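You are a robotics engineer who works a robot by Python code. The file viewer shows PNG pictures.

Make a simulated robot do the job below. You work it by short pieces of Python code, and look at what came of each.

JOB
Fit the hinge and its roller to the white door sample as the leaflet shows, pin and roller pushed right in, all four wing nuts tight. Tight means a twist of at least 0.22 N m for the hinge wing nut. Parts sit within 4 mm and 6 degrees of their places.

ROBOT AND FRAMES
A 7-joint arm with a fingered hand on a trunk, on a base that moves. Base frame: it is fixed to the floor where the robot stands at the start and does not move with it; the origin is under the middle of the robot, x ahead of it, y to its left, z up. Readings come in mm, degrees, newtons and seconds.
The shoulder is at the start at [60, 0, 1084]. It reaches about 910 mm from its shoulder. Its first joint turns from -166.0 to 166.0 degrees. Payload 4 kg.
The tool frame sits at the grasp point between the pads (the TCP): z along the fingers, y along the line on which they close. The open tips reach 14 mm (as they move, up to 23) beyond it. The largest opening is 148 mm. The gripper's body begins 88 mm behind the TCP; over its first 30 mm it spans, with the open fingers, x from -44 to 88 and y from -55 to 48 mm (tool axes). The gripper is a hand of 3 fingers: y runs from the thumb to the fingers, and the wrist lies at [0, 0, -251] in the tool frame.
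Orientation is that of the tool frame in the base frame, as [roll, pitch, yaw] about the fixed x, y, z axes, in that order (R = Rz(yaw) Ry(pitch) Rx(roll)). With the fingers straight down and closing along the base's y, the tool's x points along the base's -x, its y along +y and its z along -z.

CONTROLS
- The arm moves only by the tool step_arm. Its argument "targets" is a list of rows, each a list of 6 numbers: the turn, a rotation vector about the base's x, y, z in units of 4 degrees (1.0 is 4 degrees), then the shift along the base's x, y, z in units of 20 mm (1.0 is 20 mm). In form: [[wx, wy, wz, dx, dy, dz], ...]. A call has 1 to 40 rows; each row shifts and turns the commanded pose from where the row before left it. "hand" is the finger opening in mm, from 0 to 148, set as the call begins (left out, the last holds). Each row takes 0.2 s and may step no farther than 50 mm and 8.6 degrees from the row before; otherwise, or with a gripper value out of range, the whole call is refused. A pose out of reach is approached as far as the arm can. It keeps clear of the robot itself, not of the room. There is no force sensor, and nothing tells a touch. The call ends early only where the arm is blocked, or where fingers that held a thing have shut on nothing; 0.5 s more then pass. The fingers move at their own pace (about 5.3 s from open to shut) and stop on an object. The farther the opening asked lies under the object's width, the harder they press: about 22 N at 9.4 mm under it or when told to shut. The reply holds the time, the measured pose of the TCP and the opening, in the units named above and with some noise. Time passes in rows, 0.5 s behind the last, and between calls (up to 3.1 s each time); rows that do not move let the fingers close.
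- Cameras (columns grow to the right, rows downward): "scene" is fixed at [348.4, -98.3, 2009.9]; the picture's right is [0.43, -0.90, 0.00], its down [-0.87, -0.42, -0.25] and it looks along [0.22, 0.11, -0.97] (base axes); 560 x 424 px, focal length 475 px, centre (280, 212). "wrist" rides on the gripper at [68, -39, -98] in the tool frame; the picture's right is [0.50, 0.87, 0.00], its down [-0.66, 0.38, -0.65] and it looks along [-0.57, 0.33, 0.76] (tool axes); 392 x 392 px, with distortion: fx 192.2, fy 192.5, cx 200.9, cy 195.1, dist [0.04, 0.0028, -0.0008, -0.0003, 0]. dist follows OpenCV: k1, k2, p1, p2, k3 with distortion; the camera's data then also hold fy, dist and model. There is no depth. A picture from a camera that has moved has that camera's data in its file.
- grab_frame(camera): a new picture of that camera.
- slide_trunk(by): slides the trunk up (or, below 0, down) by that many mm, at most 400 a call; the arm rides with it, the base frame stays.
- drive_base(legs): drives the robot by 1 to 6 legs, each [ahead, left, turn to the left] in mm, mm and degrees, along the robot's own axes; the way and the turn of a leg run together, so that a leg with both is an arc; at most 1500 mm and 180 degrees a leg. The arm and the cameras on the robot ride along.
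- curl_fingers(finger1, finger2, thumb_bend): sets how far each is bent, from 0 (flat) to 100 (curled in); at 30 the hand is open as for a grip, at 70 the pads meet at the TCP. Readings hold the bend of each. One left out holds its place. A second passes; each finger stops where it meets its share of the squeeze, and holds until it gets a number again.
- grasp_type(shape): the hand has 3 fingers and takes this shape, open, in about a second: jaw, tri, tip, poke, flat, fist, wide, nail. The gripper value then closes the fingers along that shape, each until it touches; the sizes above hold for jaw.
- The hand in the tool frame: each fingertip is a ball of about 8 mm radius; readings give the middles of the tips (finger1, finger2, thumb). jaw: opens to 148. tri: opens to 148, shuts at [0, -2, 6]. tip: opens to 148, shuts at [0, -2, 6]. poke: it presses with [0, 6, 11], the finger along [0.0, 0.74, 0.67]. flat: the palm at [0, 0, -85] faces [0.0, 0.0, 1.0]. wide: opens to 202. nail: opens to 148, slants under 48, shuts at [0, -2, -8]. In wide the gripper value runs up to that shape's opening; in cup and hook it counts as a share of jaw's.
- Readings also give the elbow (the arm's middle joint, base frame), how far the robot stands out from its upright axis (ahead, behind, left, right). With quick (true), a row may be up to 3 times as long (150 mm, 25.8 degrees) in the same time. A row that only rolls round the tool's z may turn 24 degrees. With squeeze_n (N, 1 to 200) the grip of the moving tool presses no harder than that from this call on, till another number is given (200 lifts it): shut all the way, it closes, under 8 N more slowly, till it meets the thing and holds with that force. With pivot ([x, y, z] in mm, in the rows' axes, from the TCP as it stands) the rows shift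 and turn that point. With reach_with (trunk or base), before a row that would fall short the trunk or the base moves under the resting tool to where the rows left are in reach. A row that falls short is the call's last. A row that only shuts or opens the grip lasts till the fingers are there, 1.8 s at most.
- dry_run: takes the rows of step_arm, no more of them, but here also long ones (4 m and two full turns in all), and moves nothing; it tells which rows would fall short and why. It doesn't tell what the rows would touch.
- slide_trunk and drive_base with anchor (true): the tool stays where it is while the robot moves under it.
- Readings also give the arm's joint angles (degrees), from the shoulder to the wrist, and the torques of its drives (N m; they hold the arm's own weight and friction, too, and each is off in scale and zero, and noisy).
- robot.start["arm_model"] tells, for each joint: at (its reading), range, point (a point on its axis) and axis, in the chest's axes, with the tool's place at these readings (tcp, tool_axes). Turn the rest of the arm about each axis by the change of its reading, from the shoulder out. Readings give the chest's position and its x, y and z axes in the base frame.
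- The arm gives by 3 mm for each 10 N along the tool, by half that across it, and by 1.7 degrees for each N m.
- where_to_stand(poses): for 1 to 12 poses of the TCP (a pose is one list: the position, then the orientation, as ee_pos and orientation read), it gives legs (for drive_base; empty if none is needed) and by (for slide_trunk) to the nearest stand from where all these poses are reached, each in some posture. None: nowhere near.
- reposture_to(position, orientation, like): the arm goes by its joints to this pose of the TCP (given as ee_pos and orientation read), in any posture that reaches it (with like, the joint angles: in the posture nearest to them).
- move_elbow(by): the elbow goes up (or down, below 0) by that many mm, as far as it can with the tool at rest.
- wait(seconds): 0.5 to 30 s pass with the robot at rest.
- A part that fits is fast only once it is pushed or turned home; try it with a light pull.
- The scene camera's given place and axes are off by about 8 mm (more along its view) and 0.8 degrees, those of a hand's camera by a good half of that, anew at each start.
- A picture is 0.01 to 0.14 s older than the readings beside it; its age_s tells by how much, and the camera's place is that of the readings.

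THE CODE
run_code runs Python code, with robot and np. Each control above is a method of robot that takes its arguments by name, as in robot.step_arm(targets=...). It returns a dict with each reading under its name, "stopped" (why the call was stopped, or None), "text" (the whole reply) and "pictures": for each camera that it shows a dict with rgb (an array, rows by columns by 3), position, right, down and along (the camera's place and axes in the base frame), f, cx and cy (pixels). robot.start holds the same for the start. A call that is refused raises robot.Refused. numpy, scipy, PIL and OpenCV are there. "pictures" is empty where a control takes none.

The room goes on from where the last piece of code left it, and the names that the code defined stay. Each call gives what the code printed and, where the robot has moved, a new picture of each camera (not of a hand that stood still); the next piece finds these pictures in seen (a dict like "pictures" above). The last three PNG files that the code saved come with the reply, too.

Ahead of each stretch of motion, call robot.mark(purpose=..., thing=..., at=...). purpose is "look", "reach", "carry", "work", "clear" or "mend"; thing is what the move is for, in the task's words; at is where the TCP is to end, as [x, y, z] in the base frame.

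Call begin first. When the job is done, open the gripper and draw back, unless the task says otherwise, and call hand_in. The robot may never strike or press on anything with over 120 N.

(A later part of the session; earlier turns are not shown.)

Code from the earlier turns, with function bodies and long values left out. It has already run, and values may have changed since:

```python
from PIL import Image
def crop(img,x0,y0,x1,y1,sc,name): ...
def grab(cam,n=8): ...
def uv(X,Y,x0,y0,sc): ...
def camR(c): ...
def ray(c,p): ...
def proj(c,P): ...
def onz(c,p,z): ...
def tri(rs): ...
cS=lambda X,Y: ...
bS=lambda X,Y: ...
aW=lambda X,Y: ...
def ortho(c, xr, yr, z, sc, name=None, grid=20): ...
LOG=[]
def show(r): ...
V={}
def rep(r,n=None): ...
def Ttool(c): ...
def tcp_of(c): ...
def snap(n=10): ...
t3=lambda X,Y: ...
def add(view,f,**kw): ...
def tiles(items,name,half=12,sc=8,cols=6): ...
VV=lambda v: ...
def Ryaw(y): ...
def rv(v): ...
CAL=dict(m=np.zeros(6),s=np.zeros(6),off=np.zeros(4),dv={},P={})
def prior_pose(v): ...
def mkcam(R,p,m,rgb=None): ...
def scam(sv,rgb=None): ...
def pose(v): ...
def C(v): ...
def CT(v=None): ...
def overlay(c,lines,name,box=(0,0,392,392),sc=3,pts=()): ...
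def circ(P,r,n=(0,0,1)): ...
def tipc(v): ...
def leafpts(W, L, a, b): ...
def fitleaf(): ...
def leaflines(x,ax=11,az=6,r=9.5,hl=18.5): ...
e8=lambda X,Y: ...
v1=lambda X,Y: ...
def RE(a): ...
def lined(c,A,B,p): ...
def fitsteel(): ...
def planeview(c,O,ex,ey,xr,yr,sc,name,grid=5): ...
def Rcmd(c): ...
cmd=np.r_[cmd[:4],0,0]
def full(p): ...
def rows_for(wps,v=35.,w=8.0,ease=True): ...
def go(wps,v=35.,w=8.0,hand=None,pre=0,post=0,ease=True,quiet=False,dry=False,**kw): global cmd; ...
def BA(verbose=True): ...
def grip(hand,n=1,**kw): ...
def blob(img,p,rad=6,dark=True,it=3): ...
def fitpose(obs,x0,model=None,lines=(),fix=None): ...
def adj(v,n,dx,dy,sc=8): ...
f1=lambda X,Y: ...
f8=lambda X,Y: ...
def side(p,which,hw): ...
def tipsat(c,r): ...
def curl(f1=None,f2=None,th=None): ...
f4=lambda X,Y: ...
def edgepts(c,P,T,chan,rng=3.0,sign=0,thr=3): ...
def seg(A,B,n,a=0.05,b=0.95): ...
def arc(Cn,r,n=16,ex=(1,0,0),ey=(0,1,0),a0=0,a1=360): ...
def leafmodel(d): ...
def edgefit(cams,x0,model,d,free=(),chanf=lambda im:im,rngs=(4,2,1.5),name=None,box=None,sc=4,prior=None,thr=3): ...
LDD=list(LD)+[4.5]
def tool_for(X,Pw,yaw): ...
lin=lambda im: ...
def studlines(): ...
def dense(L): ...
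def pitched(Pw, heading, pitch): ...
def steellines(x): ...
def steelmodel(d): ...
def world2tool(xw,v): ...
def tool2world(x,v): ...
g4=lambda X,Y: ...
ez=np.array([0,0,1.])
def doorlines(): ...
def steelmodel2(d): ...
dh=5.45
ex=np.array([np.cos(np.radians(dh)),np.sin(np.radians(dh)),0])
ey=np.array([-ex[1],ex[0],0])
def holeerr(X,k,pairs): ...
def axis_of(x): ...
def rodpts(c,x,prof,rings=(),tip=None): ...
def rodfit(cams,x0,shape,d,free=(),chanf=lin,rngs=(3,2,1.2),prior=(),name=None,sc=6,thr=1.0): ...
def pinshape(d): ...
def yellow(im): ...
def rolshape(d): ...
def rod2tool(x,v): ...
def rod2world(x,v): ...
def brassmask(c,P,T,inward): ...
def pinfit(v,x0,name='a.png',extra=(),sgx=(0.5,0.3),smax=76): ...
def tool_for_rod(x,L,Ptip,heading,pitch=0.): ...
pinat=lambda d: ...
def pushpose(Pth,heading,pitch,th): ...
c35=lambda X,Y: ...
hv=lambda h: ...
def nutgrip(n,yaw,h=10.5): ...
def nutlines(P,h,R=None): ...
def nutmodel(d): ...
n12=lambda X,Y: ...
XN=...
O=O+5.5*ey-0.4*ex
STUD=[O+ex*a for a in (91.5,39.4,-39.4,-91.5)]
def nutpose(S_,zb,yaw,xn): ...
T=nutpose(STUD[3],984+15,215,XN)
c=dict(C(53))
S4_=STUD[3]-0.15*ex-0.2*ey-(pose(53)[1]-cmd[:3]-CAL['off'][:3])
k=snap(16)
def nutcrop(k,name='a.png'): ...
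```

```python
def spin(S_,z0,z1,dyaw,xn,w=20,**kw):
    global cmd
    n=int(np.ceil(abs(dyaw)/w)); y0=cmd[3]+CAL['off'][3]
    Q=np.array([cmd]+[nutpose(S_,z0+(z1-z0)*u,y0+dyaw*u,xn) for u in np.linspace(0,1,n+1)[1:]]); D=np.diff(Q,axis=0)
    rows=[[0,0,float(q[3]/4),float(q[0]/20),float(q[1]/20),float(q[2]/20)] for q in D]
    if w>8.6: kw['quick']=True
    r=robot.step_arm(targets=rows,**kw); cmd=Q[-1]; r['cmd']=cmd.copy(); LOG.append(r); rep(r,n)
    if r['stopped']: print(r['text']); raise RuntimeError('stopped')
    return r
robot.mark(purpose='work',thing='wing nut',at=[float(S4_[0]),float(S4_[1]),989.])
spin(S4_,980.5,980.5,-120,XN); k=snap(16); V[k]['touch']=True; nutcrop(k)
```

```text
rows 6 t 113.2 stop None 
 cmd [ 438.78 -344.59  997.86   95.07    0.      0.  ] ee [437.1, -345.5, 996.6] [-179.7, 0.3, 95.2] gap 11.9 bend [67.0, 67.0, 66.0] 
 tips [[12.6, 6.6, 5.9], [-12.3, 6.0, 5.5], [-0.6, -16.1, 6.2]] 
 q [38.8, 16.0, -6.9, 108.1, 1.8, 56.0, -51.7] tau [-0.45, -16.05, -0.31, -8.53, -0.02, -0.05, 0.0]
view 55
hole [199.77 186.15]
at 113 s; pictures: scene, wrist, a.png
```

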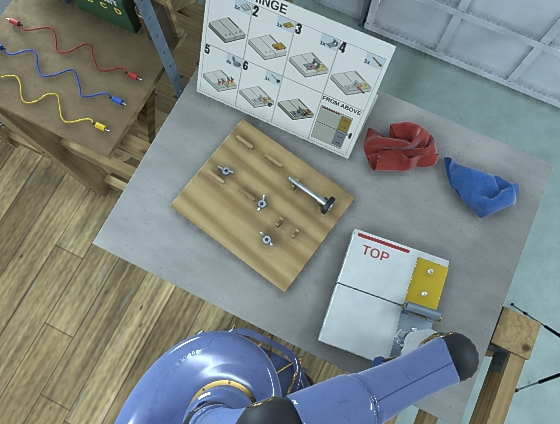

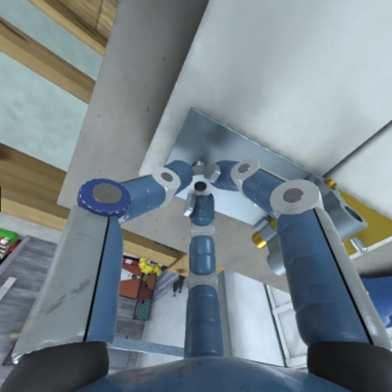

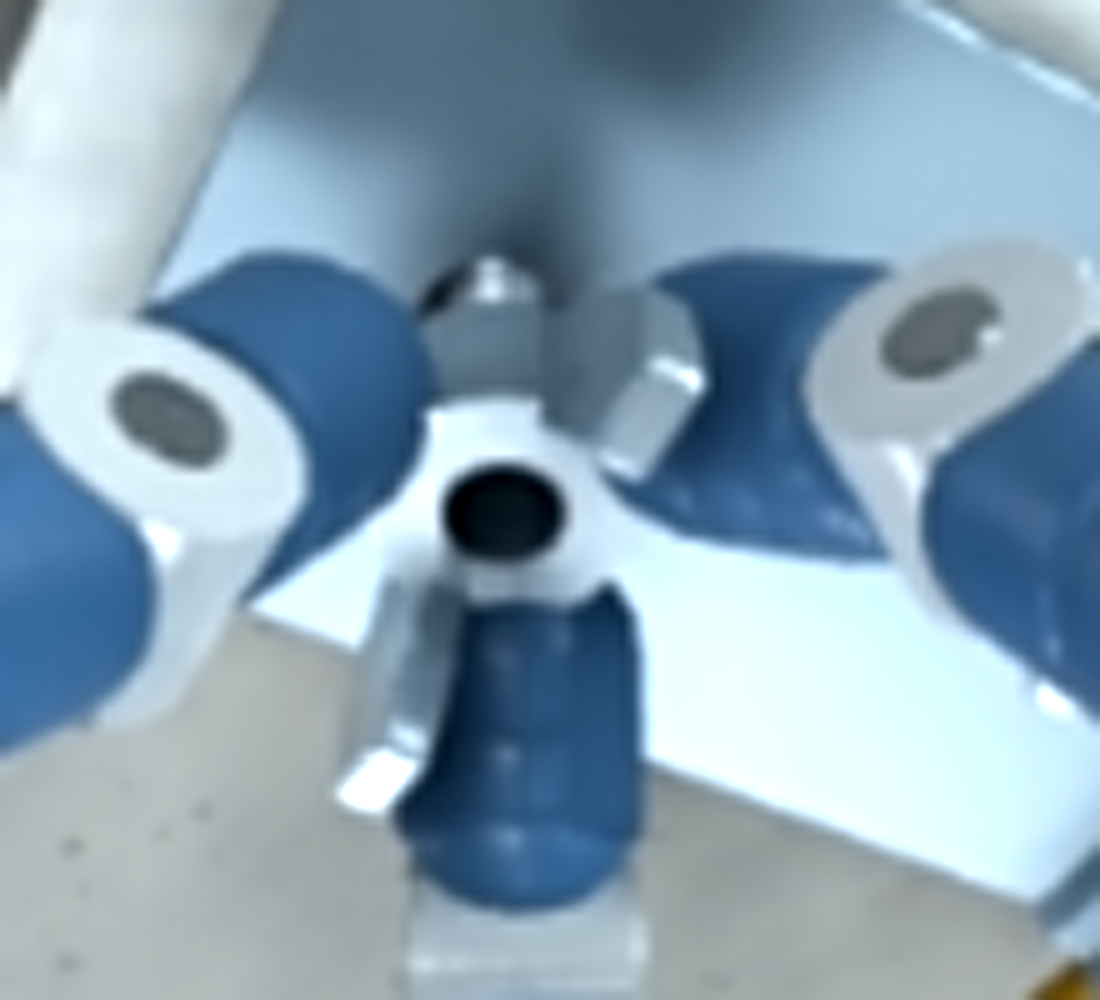

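```python
print([ (r['cmd'][:4],r['ee_pos']) for r in LOG[-3:]],XN)
def tailmodel(d):
    W,L=d[:2]
    S_=[seg([-25,-W/2,0],[-L,-W/2,0],24),seg([-L,-W/2,0],[-L,W/2,0],24),seg([-L,W/2,0],[-4,W/2,0],24)]
    return np.vstack([s_[0] for s_ in S_]),np.vstack([s_[1] for s_ in S_])
SW2=np.r_[O-11.5*ex+1.6*ey+4.2*ez,0,0,dh+1.6]
for v in (53,54,55):
    print(v,'pose',pose(v)[1])
    w=edgefit([C(v)],SW2,tailmodel,LDD,chanf=lin,thr=1.5,rngs=(3,2,1.2),prior=[(3,0,.1),(4,0,.1)],name='a.png' if v==55 else 'b.png')
    if v>53:
        o_,d_=ray(C(v),blob(V[v]['rgb'],[200.5,186],9)); P_,e_=tri([(o_,d_),(STUD[3],ez)]); print('nut bottom',P_[2]-13.6,e_)
```

```text
[(array([ 435.69, -342.05, 1016.06,  215.07]), [435.3, -342.6, 1015.0]), (array([ 435.69, -342.05,  997.06,  215.07]), [434.9, -342.1, 998.5]), (array([ 438.78, -344.59,  997.86,   95.07]), [437.1, -345.5, 996.6])] [  0.6   -1.95  17.3  180.97  -0.75  -0.4   68.8  103.5   28.7   80.9 ]
53 pose [ 435.79 -342.28 1015.89]
fit [ 515.43 -336.39  970.83    0.     -0.01    7.7 ] n 62 med 0.09
54 pose [ 435.13 -343.09  998.45]
fit [ 515.3  -336.14  969.28    0.     -0.01    7.56] n 47 med 0.159
nut bottom 980.243695314141 [0.47 0.47]
55 pose [ 438.27 -345.65  996.75]
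fit [ 515.02 -333.71  970.85   -0.     -0.01    8.57] n 59 med 0.208
nut bottom 980.4960161144298 [0.6 0.6]
at 113 s; pictures: b.png, a.png
```

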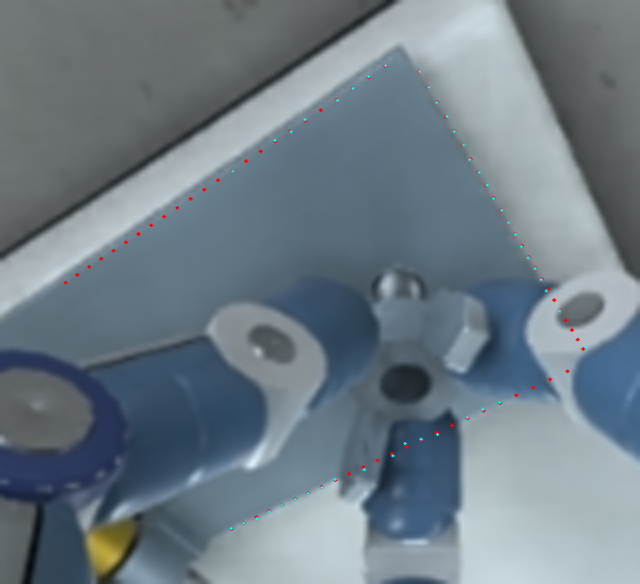

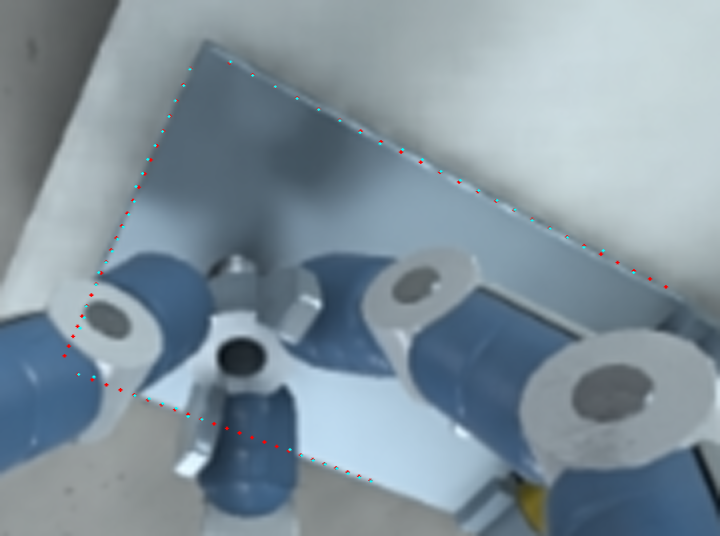

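```python
def nutpose(S_,zb,yaw,xn): 
    c=np.array([0,0,0,yaw,0,0],float); c[:3]=np.r_[S_[:2],zb]-Rcmd(c)@np.array(xn[:3],float); return c-CAL['off']
spin(S4_,980.5,979.0,-216,XN); k=snap(16); V[k]['touch']=True; nutcrop(k); print(LOG[-1]["joints allow a turn about the tool's z of"])
o_,d_=ray(C(k),blob(V[k]['rgb'],[200.5,186],9)); P_,e_=tri([(o_,d_),(STUD[3],ez)]); print('nut bottom',P_[2]-13.6,e_,pose(k)[1])
overlay(C(k),studlines()+doorlines(),'b.png');
```

```text
rows 11 t 115.7 stop None 
 cmd [ 435.42 -342.64  996.36 -120.93    0.      0.  ] ee [433.8, -342.7, 995.5] [-179.6, 0.3, -121.0] gap 12.7 bend [67.0, 67.0, 66.0] 
 tips [[12.6, 6.6, 5.9], [-12.3, 6.0, 5.5], [-0.6, -16.1, 6.2]] 
 q [9.4, 19.2, -42.8, 109.3, 15.9, 57.1, 151.6] tau [-0.18, -13.9, -1.2, -7.26, 0.04, 0.34, -0.06]
view 56
hole [199.79 185.98]
[60.0, -340.0]
nut bottom 978.7156034660159 [0.59 0.59] [ 434.47 -343.43  996.73]
at 116 s; pictures: scene, wrist, a.png, b.png
```

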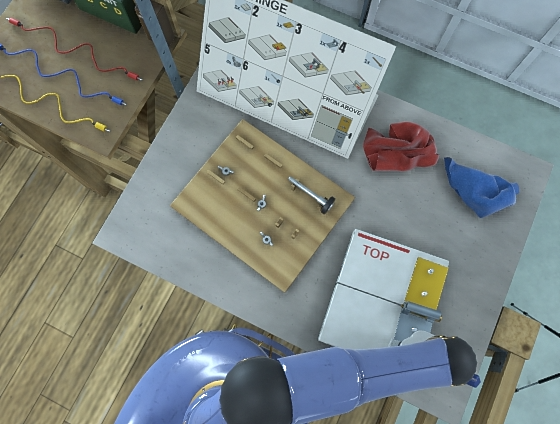

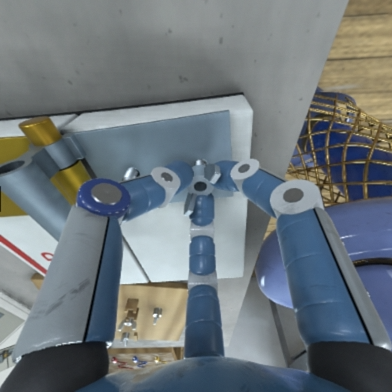

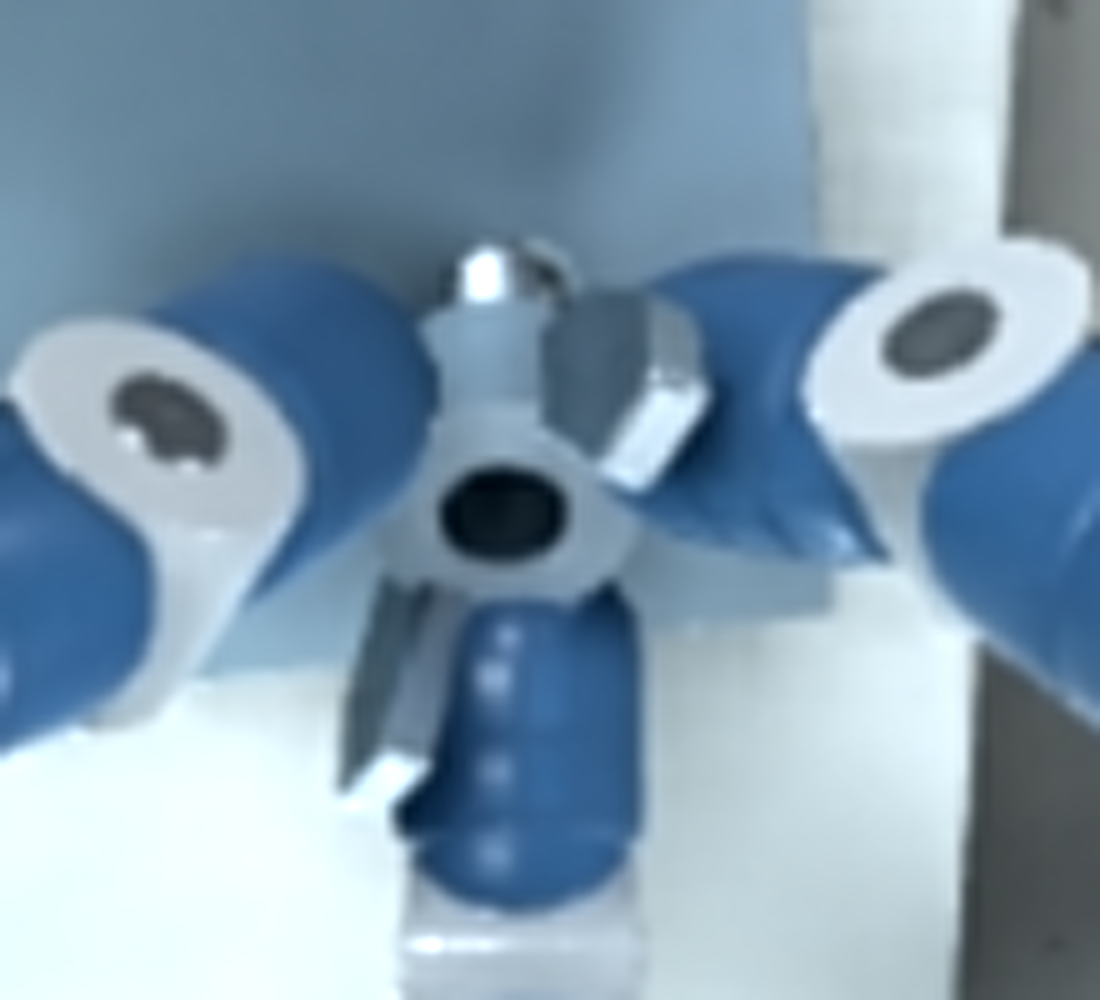

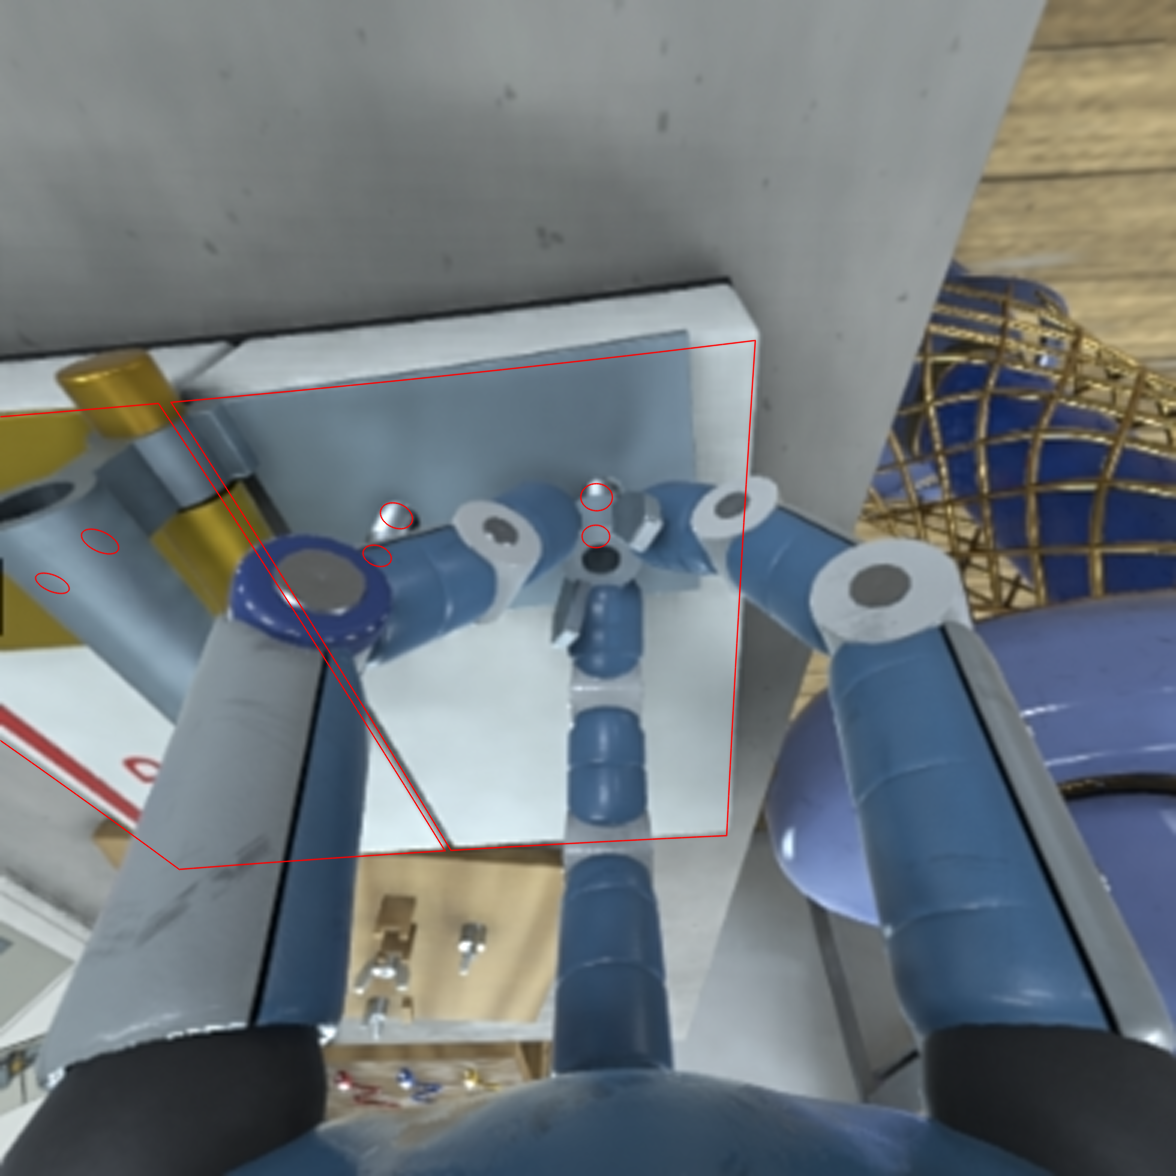

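```python
go(cmd+[0,0,3.5,0,0,0],v=2,ease=False); k=snap(12); V[k]['touch']=True; nutcrop(k)
```

```text
rows 2 t 116.7 stop None 
 cmd [ 435.42 -342.64  999.86 -120.93    0.      0.  ] ee [433.7, -341.3, 999.1] [-179.7, 0.2, -121.2] gap 12.8 bend [67.0, 67.0, 66.0] 
 tips [[12.0, 6.8, 5.8], [-12.3, 6.0, 5.5], [-0.3, -14.3, 5.9]] 
 q [9.2, 19.0, -42.9, 109.1, 15.6, 57.6, 152.0] tau [-0.64, -15.5, -2.0, -8.37, 0.15, -0.07, 0.0]
view 57
hole [199.81 186.5 ]
at 117 s; pictures: scene, wrist, a.png
```

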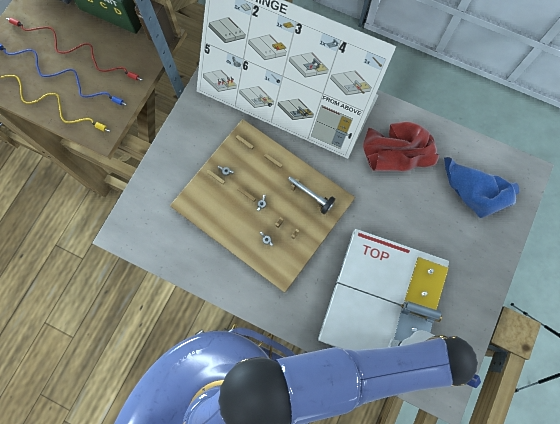

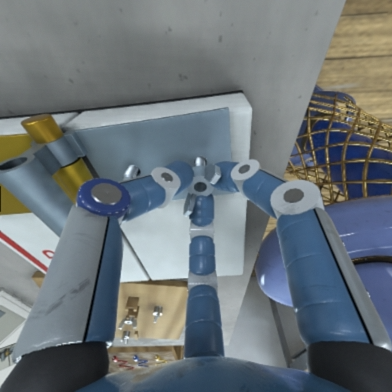

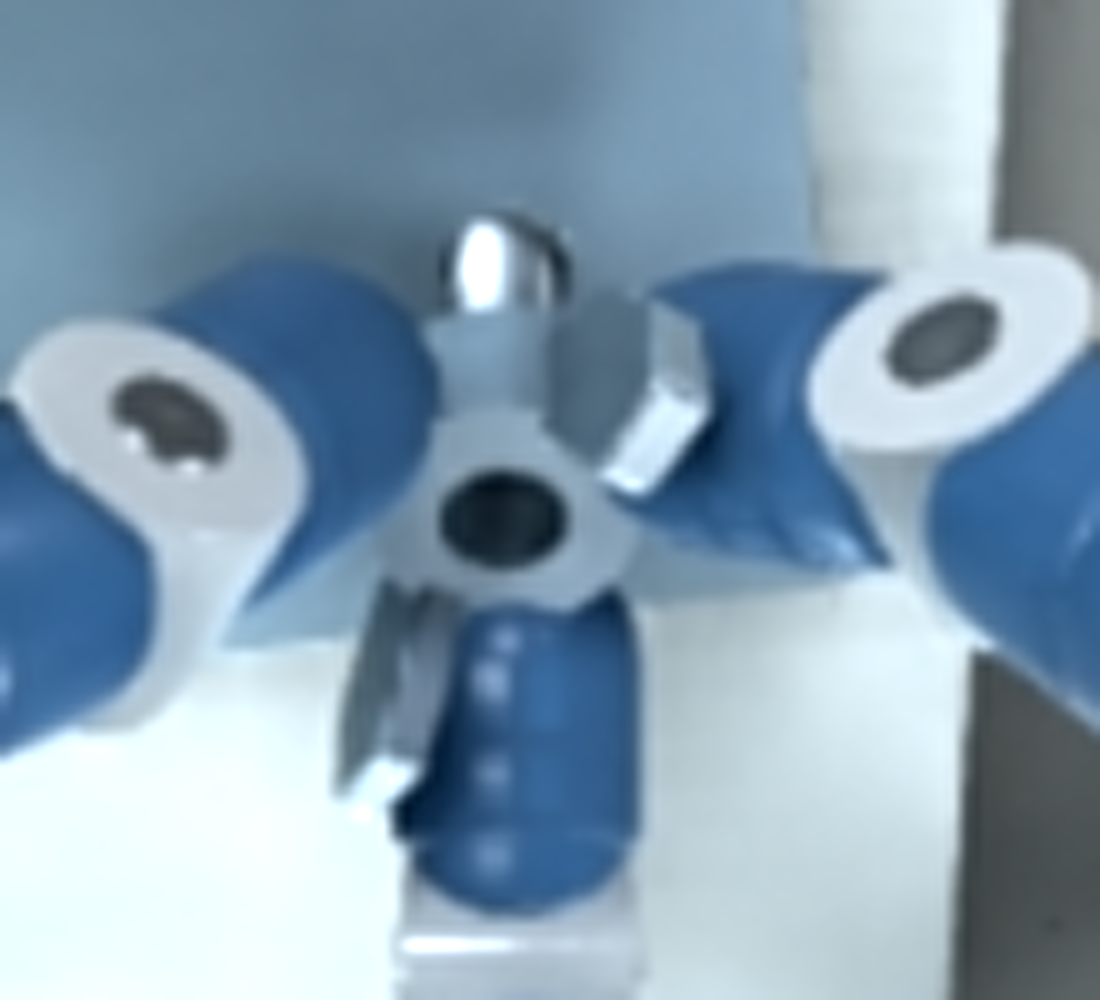

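```python
for v in (56,57):
    a=planeview(C(v),O,ex,ey,(-145,-25),(-50,25),8,None,5); Image.fromarray(a).save('b.png' if v==56 else 'c.png'); print(pose(v)[1]-V[v]['cmd'][:3])
go(cmd-[0,0,6.5,0,0,0],v=2.2,ease=False); k=snap(12); V[k]['touch']=True; nutcrop(k)
```

```text
[-0.96 -0.79  0.37]
[-1.5   0.53 -0.59]
rows 3 t 117.7 stop None 
 cmd [ 435.42 -342.64  993.36 -120.93    0.      0.  ] ee [434.5, -343.9, 994.3] [-179.7, 0.2, -121.2] gap 12.8 bend [67.0, 67.0, 66.0] 
 tips [[12.0, 6.8, 5.8], [-12.3, 6.0, 5.5], [-0.3, -14.3, 5.9]] 
 q [9.6, 19.7, -42.7, 109.3, 16.2, 56.8, 151.6] tau [-0.99, -14.97, -1.05, -7.77, 0.39, 0.12, 0.0]
view 58
hole [199.91 186.57]
at 118 s; pictures: scene, wrist, b.png, c.png, a.png
```

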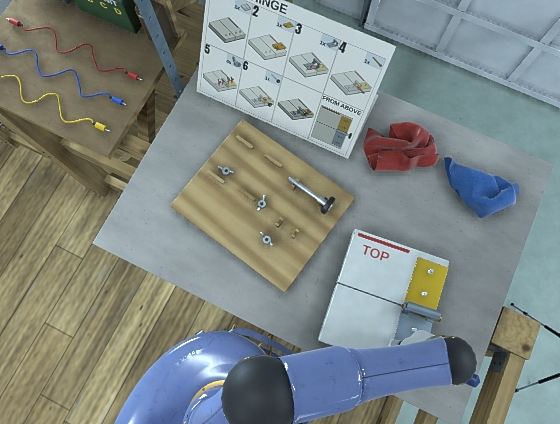

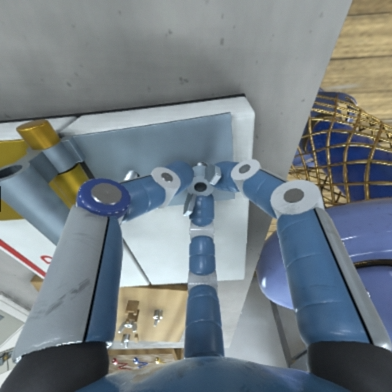

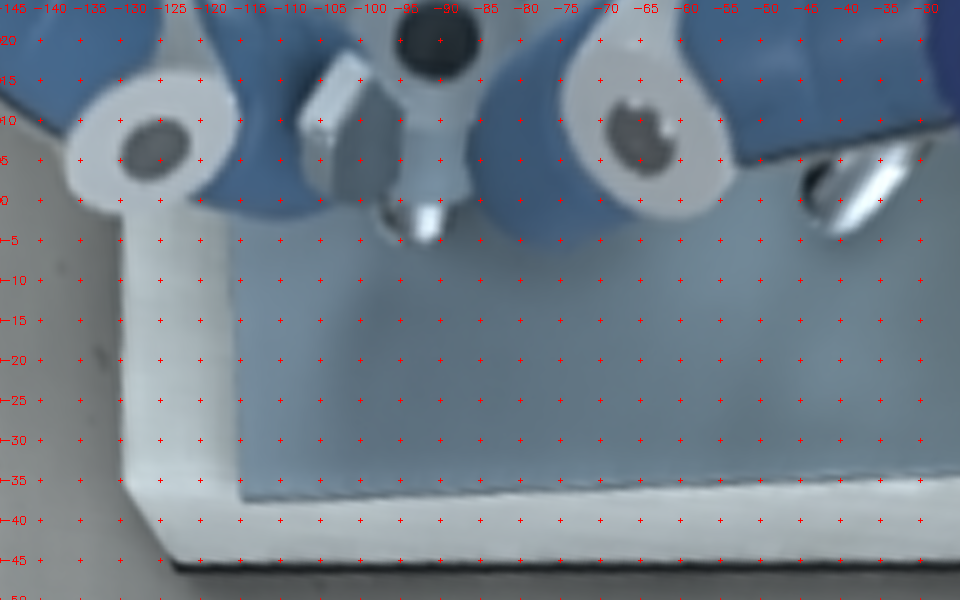

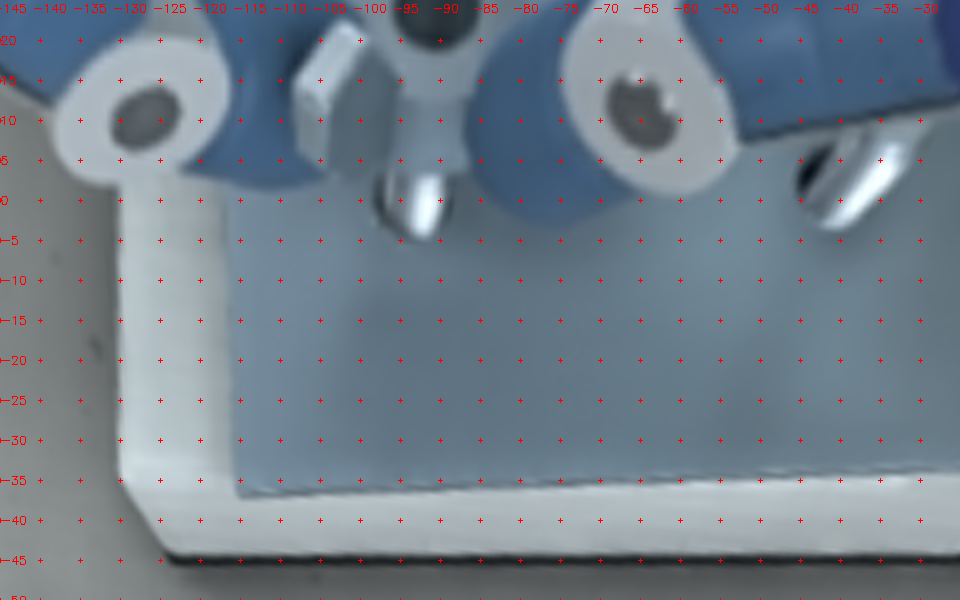

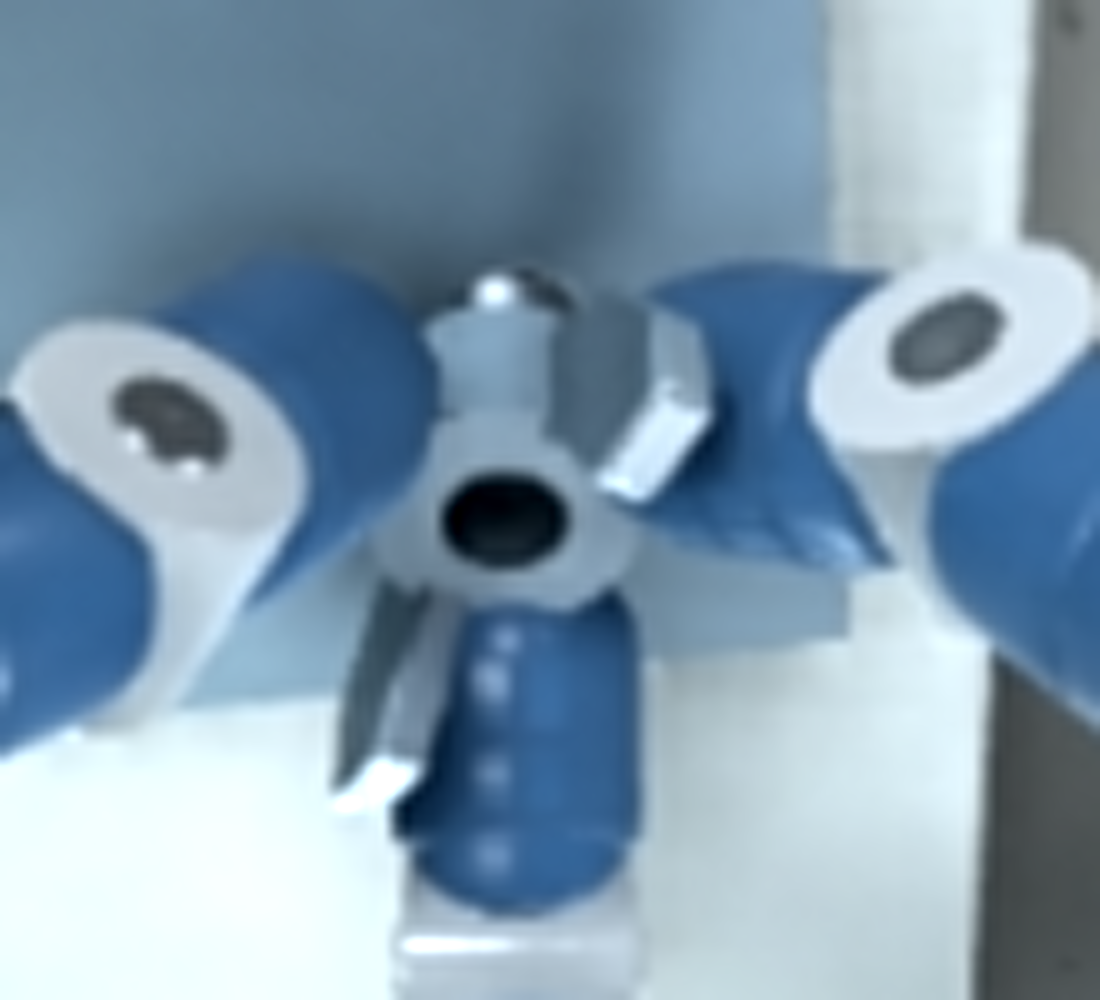

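```python
go(cmd-[0,0,3,0,0,0],v=2,ease=False); k=snap(12); V[k]['touch']=True; nutcrop(k)
a=planeview(C(k),O,ex,ey,(-145,-25),(-50,25),8,'b.png',5)
```

```text
rows 2 t 118.6 stop None 
 cmd [ 435.42 -342.64  990.36 -120.93    0.      0.  ] ee [434.8, -344.0, 990.6] [-179.7, 0.1, -121.2] gap 12.5 bend [67.0, 67.0, 66.0] 
 tips [[12.0, 6.1, 5.3], [-12.0, 6.0, 6.0], [-0.3, -16.1, 6.0]] 
 q [9.7, 19.9, -42.6, 109.7, 16.5, 56.2, 151.3] tau [-1.36, -15.06, -0.89, -7.33, 0.43, 0.45, -0.02]
view 59
hole [199.98 186.9 ]
at 119 s; pictures: scene, wrist, a.png, b.png
```

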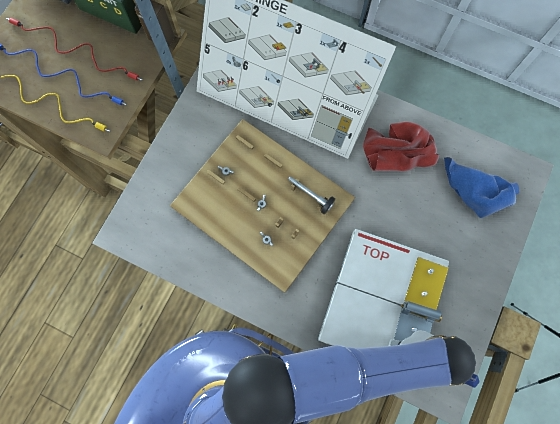

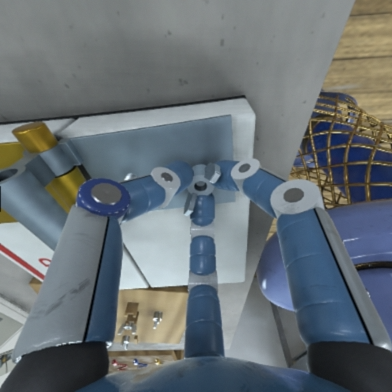

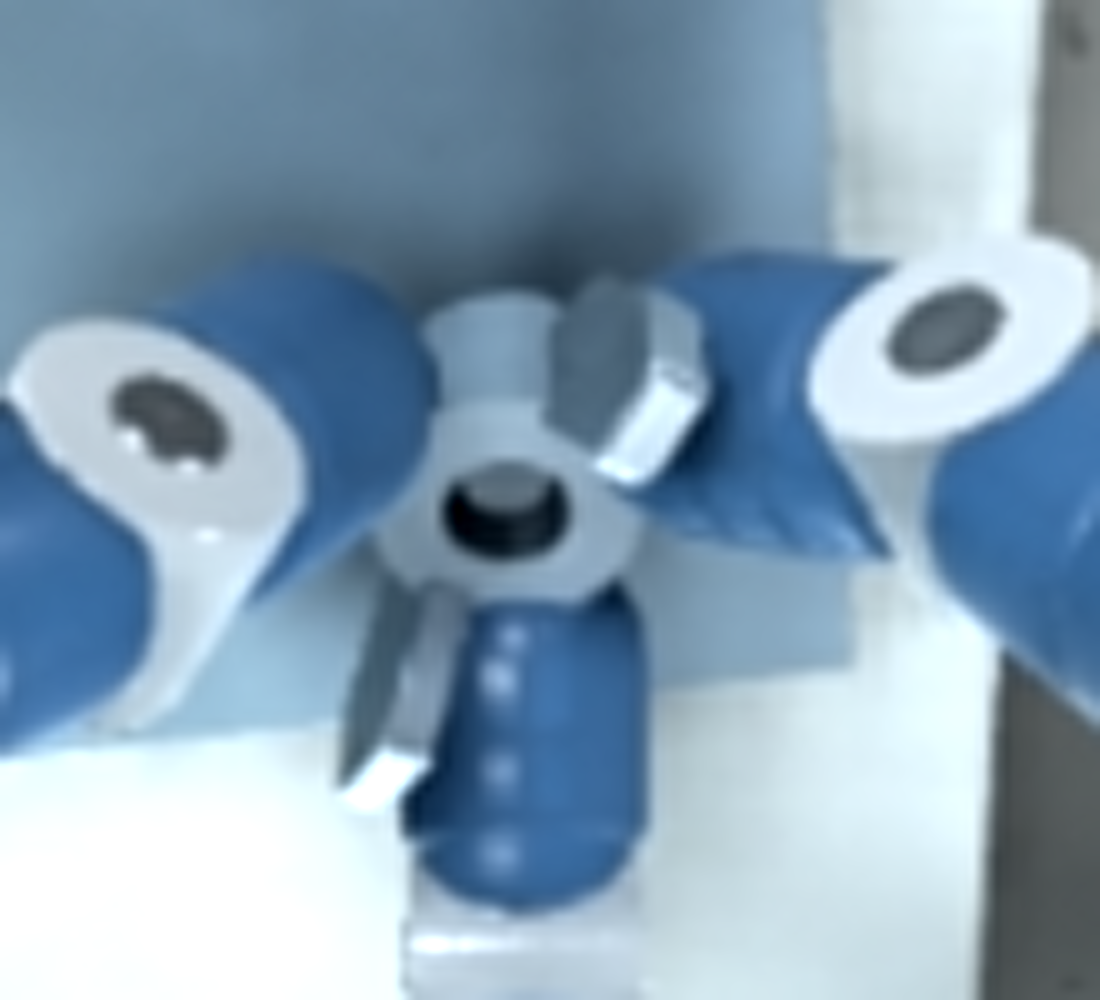

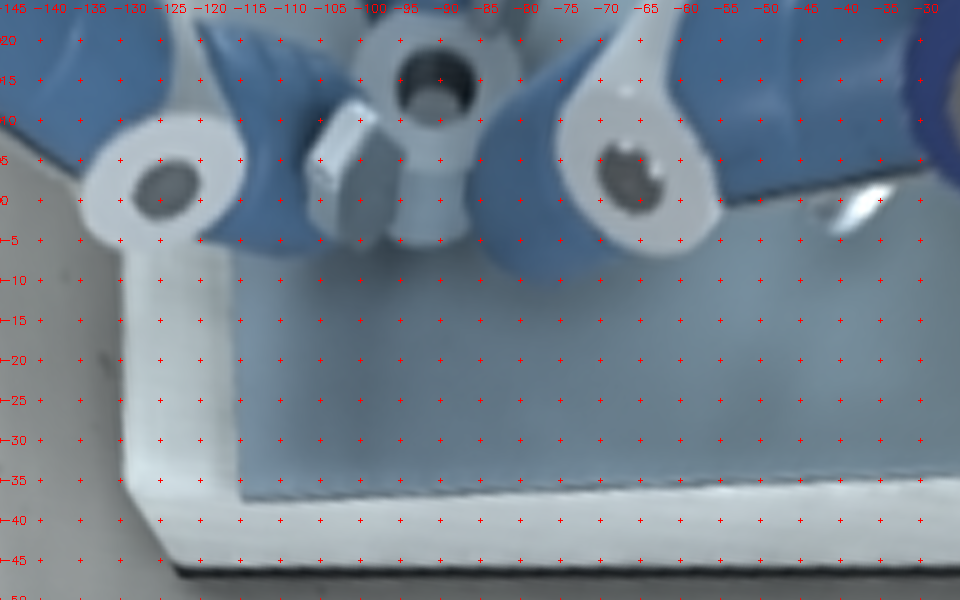

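```python
S4_=STUD[3]+0.3*ex+0.3*ey
spin(S4_,973.0,972.2,-20,XN,w=8); k=snap(12); V[k]['touch']=True; nutcrop(k)
```

```text
rows 3 t 119.6 stop None 
 cmd [ 436.22 -342.01  989.56 -140.93    0.      0.  ] ee [436.1, -342.3, 990.7] [-179.8, 0.4, -141.1] gap 11.7 bend [66.0, 67.0, 66.0] 
 tips [[13.1, 6.5, 6.3], [-10.9, 6.9, 5.6], [-0.1, -15.1, 6.4]] 
 q [6.3, 21.2, -46.8, 109.6, 18.8, 56.8, 169.4] tau [-2.83, -14.46, -0.78, -8.09, 1.14, 0.21, -0.01]
view 60
hole [200.49 186.35]
at 120 s; pictures: scene, wrist, a.png
```

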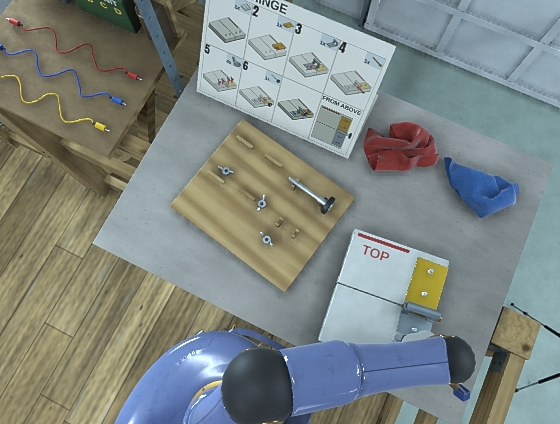

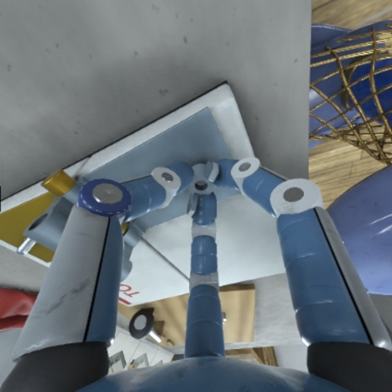

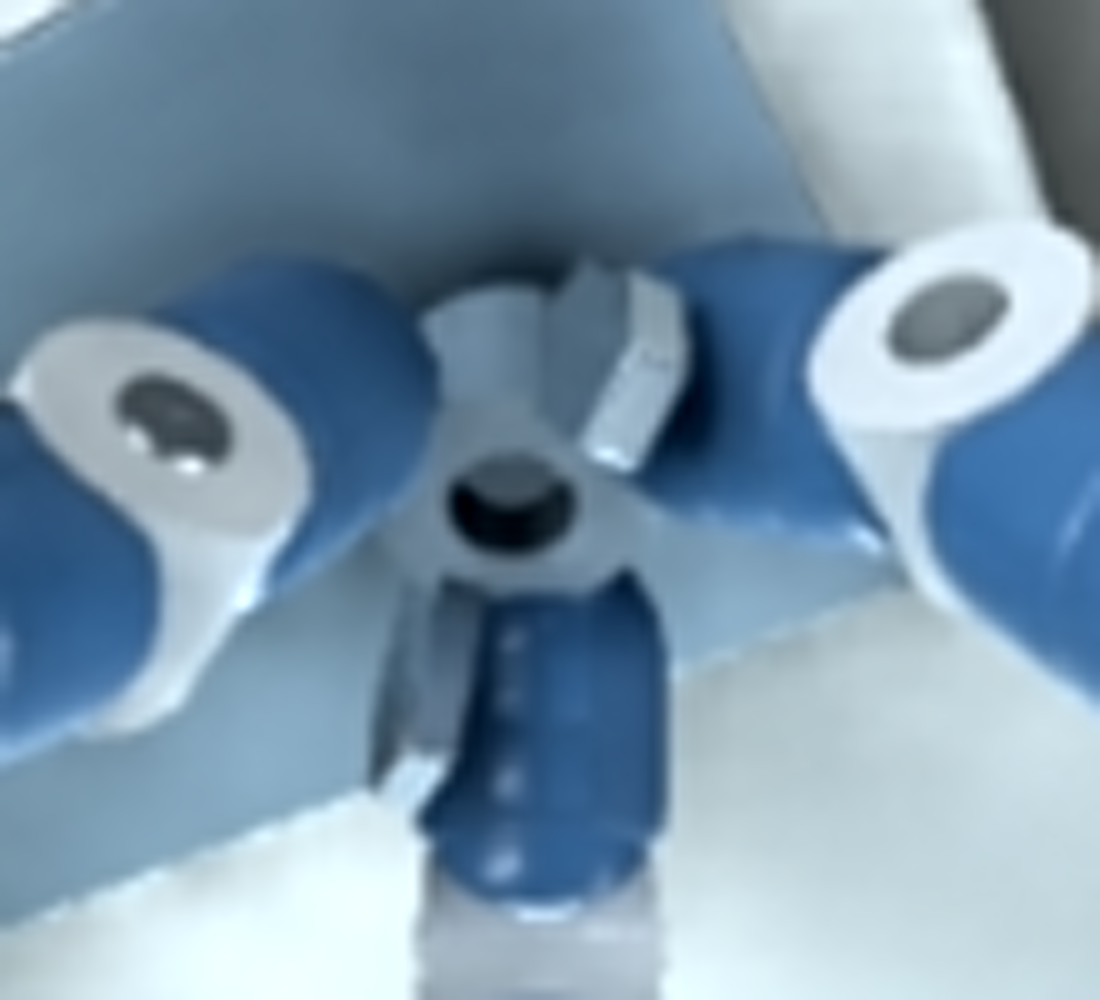

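```python
TH=np.array([0.2,-67.5,6.])
def crankpose(S_,az,R,zt,yaw,tilt=(0,0),th=None):
    c=np.array([0,0,0,yaw,*tilt],float); c[:3]=np.r_[S_[:2],zt]+R*hv(az)-Rcmd(c)@(TH if th is None else th); return c-CAL['off']
S4_=STUD[3]+np.array([-0.4,-0.7,0])
T=crankpose(S4_,290,19.5,987.5,185.45)
go([cmd+[0,0,14,0,0,0],np.r_[cmd[:2],1019,-100,0,0],T+[0,0,25,-20,0,0],T+[0,0,14,0,0,0],T],v=12,w=22,hand=120,pre=2,quick=True); k=snap(12)
overlay(C(k),nutlines(np.r_[STUD[3][:2],974.3],45),'a.png',(60,80,200,200),8);
```

```text
rows 23 t 126.6 stop None 
 cmd [ 436.77 -296.04  993.56  185.52    0.      0.  ] ee [436.5, -296.2, 993.5] [179.7, 0.0, -174.6] gap 118.6 bend [38.0, 38.0, 38.0] 
 tips [[59.4, 34.2, 6.1], [-58.9, 33.7, 6.7], [-0.2, -67.3, 6.4]] 
 q [36.5, 10.9, -3.9, 115.7, 1.2, 53.5, -136.5] tau [-0.6, -15.22, 0.05, -8.15, 0.02, -0.04, 0.0]
view 61
at 127 s; pictures: scene, wrist, a.png
```

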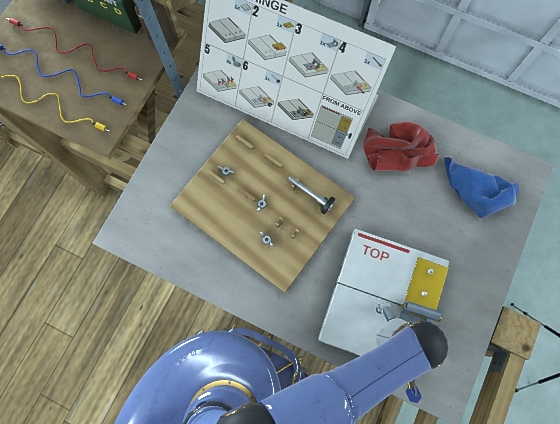

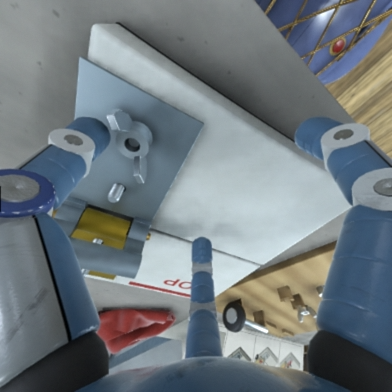

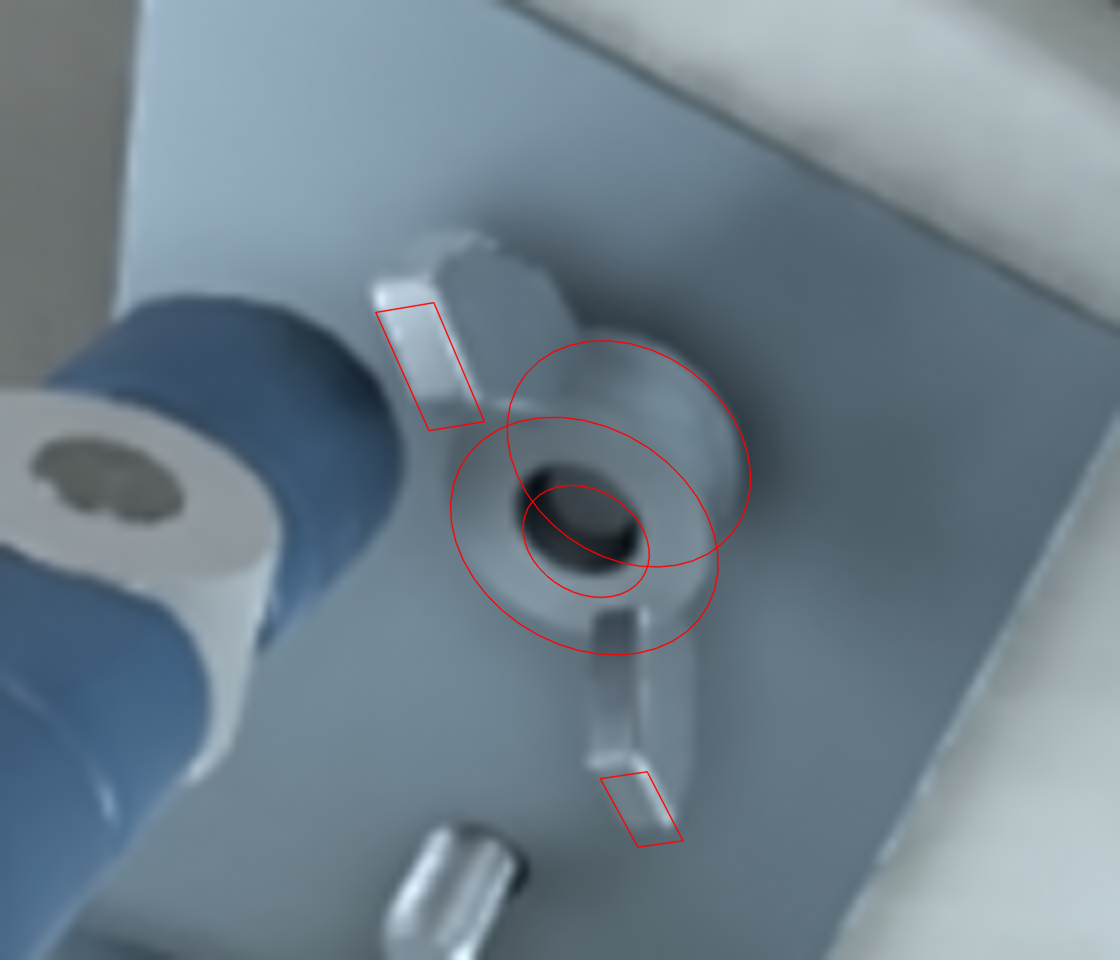

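```python
h8=lambda X,Y:uv(X,Y,60,80,8); c=C(61)
w=fitpose([(c,[0,0,13.6],h8(577,519)),(c,[-16.4,0,23.5],h8(428,343)),(c,[16.4,0,23.5],h8(632,795))],np.r_[STUD[3][:2],974,0,0,45],fix=[(3,0,.1),(4,0,.1)])
print(w[:3]-STUD[3],pose(61)[1]-cmd[:3]-CAL['off'][:3])
a=planeview(c,O+ez*17,ex,ey,(-105,-25),(-15,15),14,None,5); b=planeview(c,O+ez*20.5,ex,ey,(-105,-25),(-15,15),14,None,5); Image.fromarray(np.vstack([a,b])).save('a.png')
```

```text
pose [ 436.01 -345.16  974.07   -0.01    0.01   43.72] +- [0.44 0.09 0.68 0.1  0.1  0.42] 
 res [ 0.27  0.45 -0.12 -0.2  -0.14 -0.22 -0.02  0.04]
[-1.01 -0.98  7.07] [-0.12 -0.1   0.1 ]
at 127 s; pictures: a.png
```

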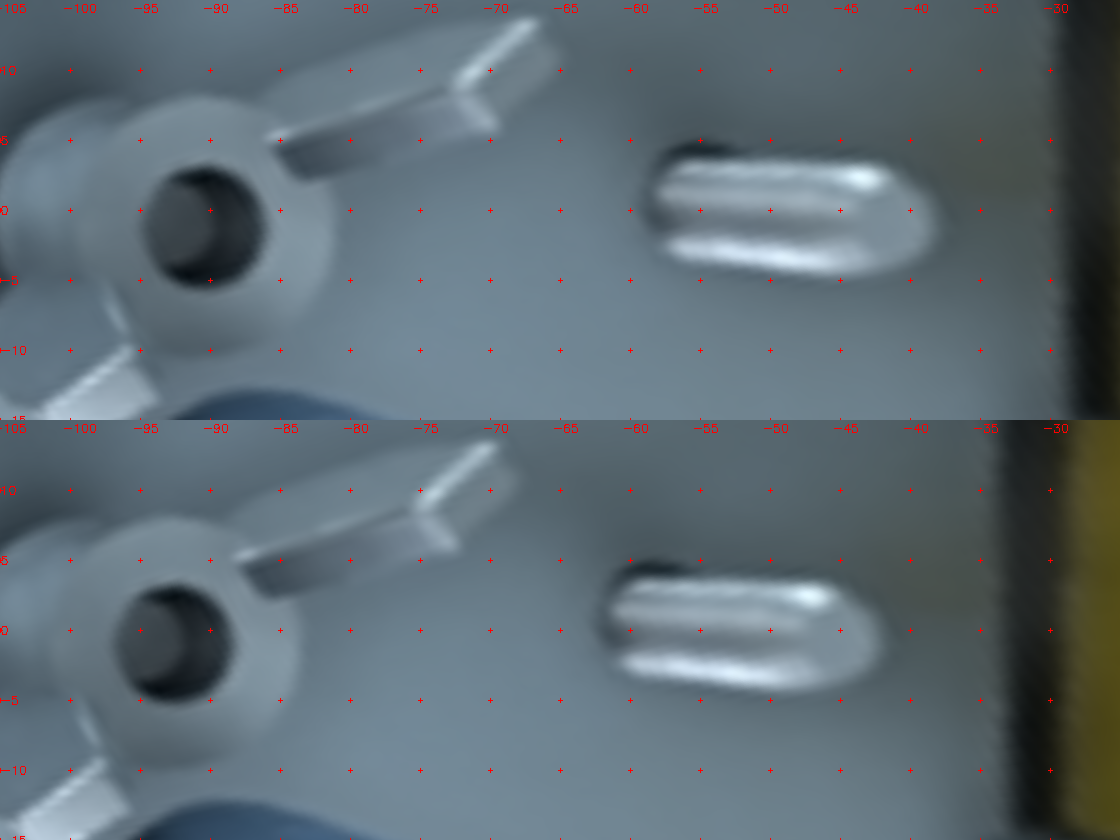

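```python
def crank(S_,a0,a1,R,zt,yaw,step=20,**kw):
    global cmd
    n=int(np.ceil(abs(a1-a0)/step)); Q=np.array([cmd]+[crankpose(S_,a,R,zt,yaw) for a in np.linspace(a0,a1,n+1)[1:]]); D=np.diff(Q,axis=0)
    r=robot.step_arm(targets=[[0,0,float(q[3]/4),float(q[0]/20),float(q[1]/20),float(q[2]/20)] for q in D],**kw); cmd=Q[-1]; r['cmd']=cmd.copy(); LOG.append(r); rep(r,n)
    if r['stopped']: print(r['text']); raise RuntimeError('stopped')
def nutview(k,S_,name='a.png'):
    c=dict(C(k)); c['rgb']=(c['rgb']-20)*1.4; d=(S_+ez*17-c['position']); print('slope',np.array([d@ex,d@ey])/-d[2])
    planeview(c,S_+ez*17,ex,ey,(-35,35),(-30,30),15,name,5)
S4_=STUD[3]+np.array([-0.9,-0.9,0])
crank(S4_,290,75,19,987.5,185.45); k=snap(16); nutview(k,S4_)
```

```text
rows 11 t 129.3 stop None 
 cmd [ 434.51 -259.56  993.56  185.52    0.      0.  ] ee [433.4, -260.0, 994.2] [179.9, 0.1, -174.9] gap 118.9 bend [38.0, 38.0, 38.0] 
 tips [[59.4, 34.2, 6.1], [-58.9, 33.7, 6.7], [0.2, -64.3, 6.8]] 
 q [33.8, 7.2, -2.2, 120.5, 0.5, 52.4, -131.5] tau [-0.04, -12.77, 0.42, -9.22, 0.22, -0.4, -0.14]
view 62
slope [ 0.59 -0.42]
at 129 s; pictures: scene, wrist, a.png
```

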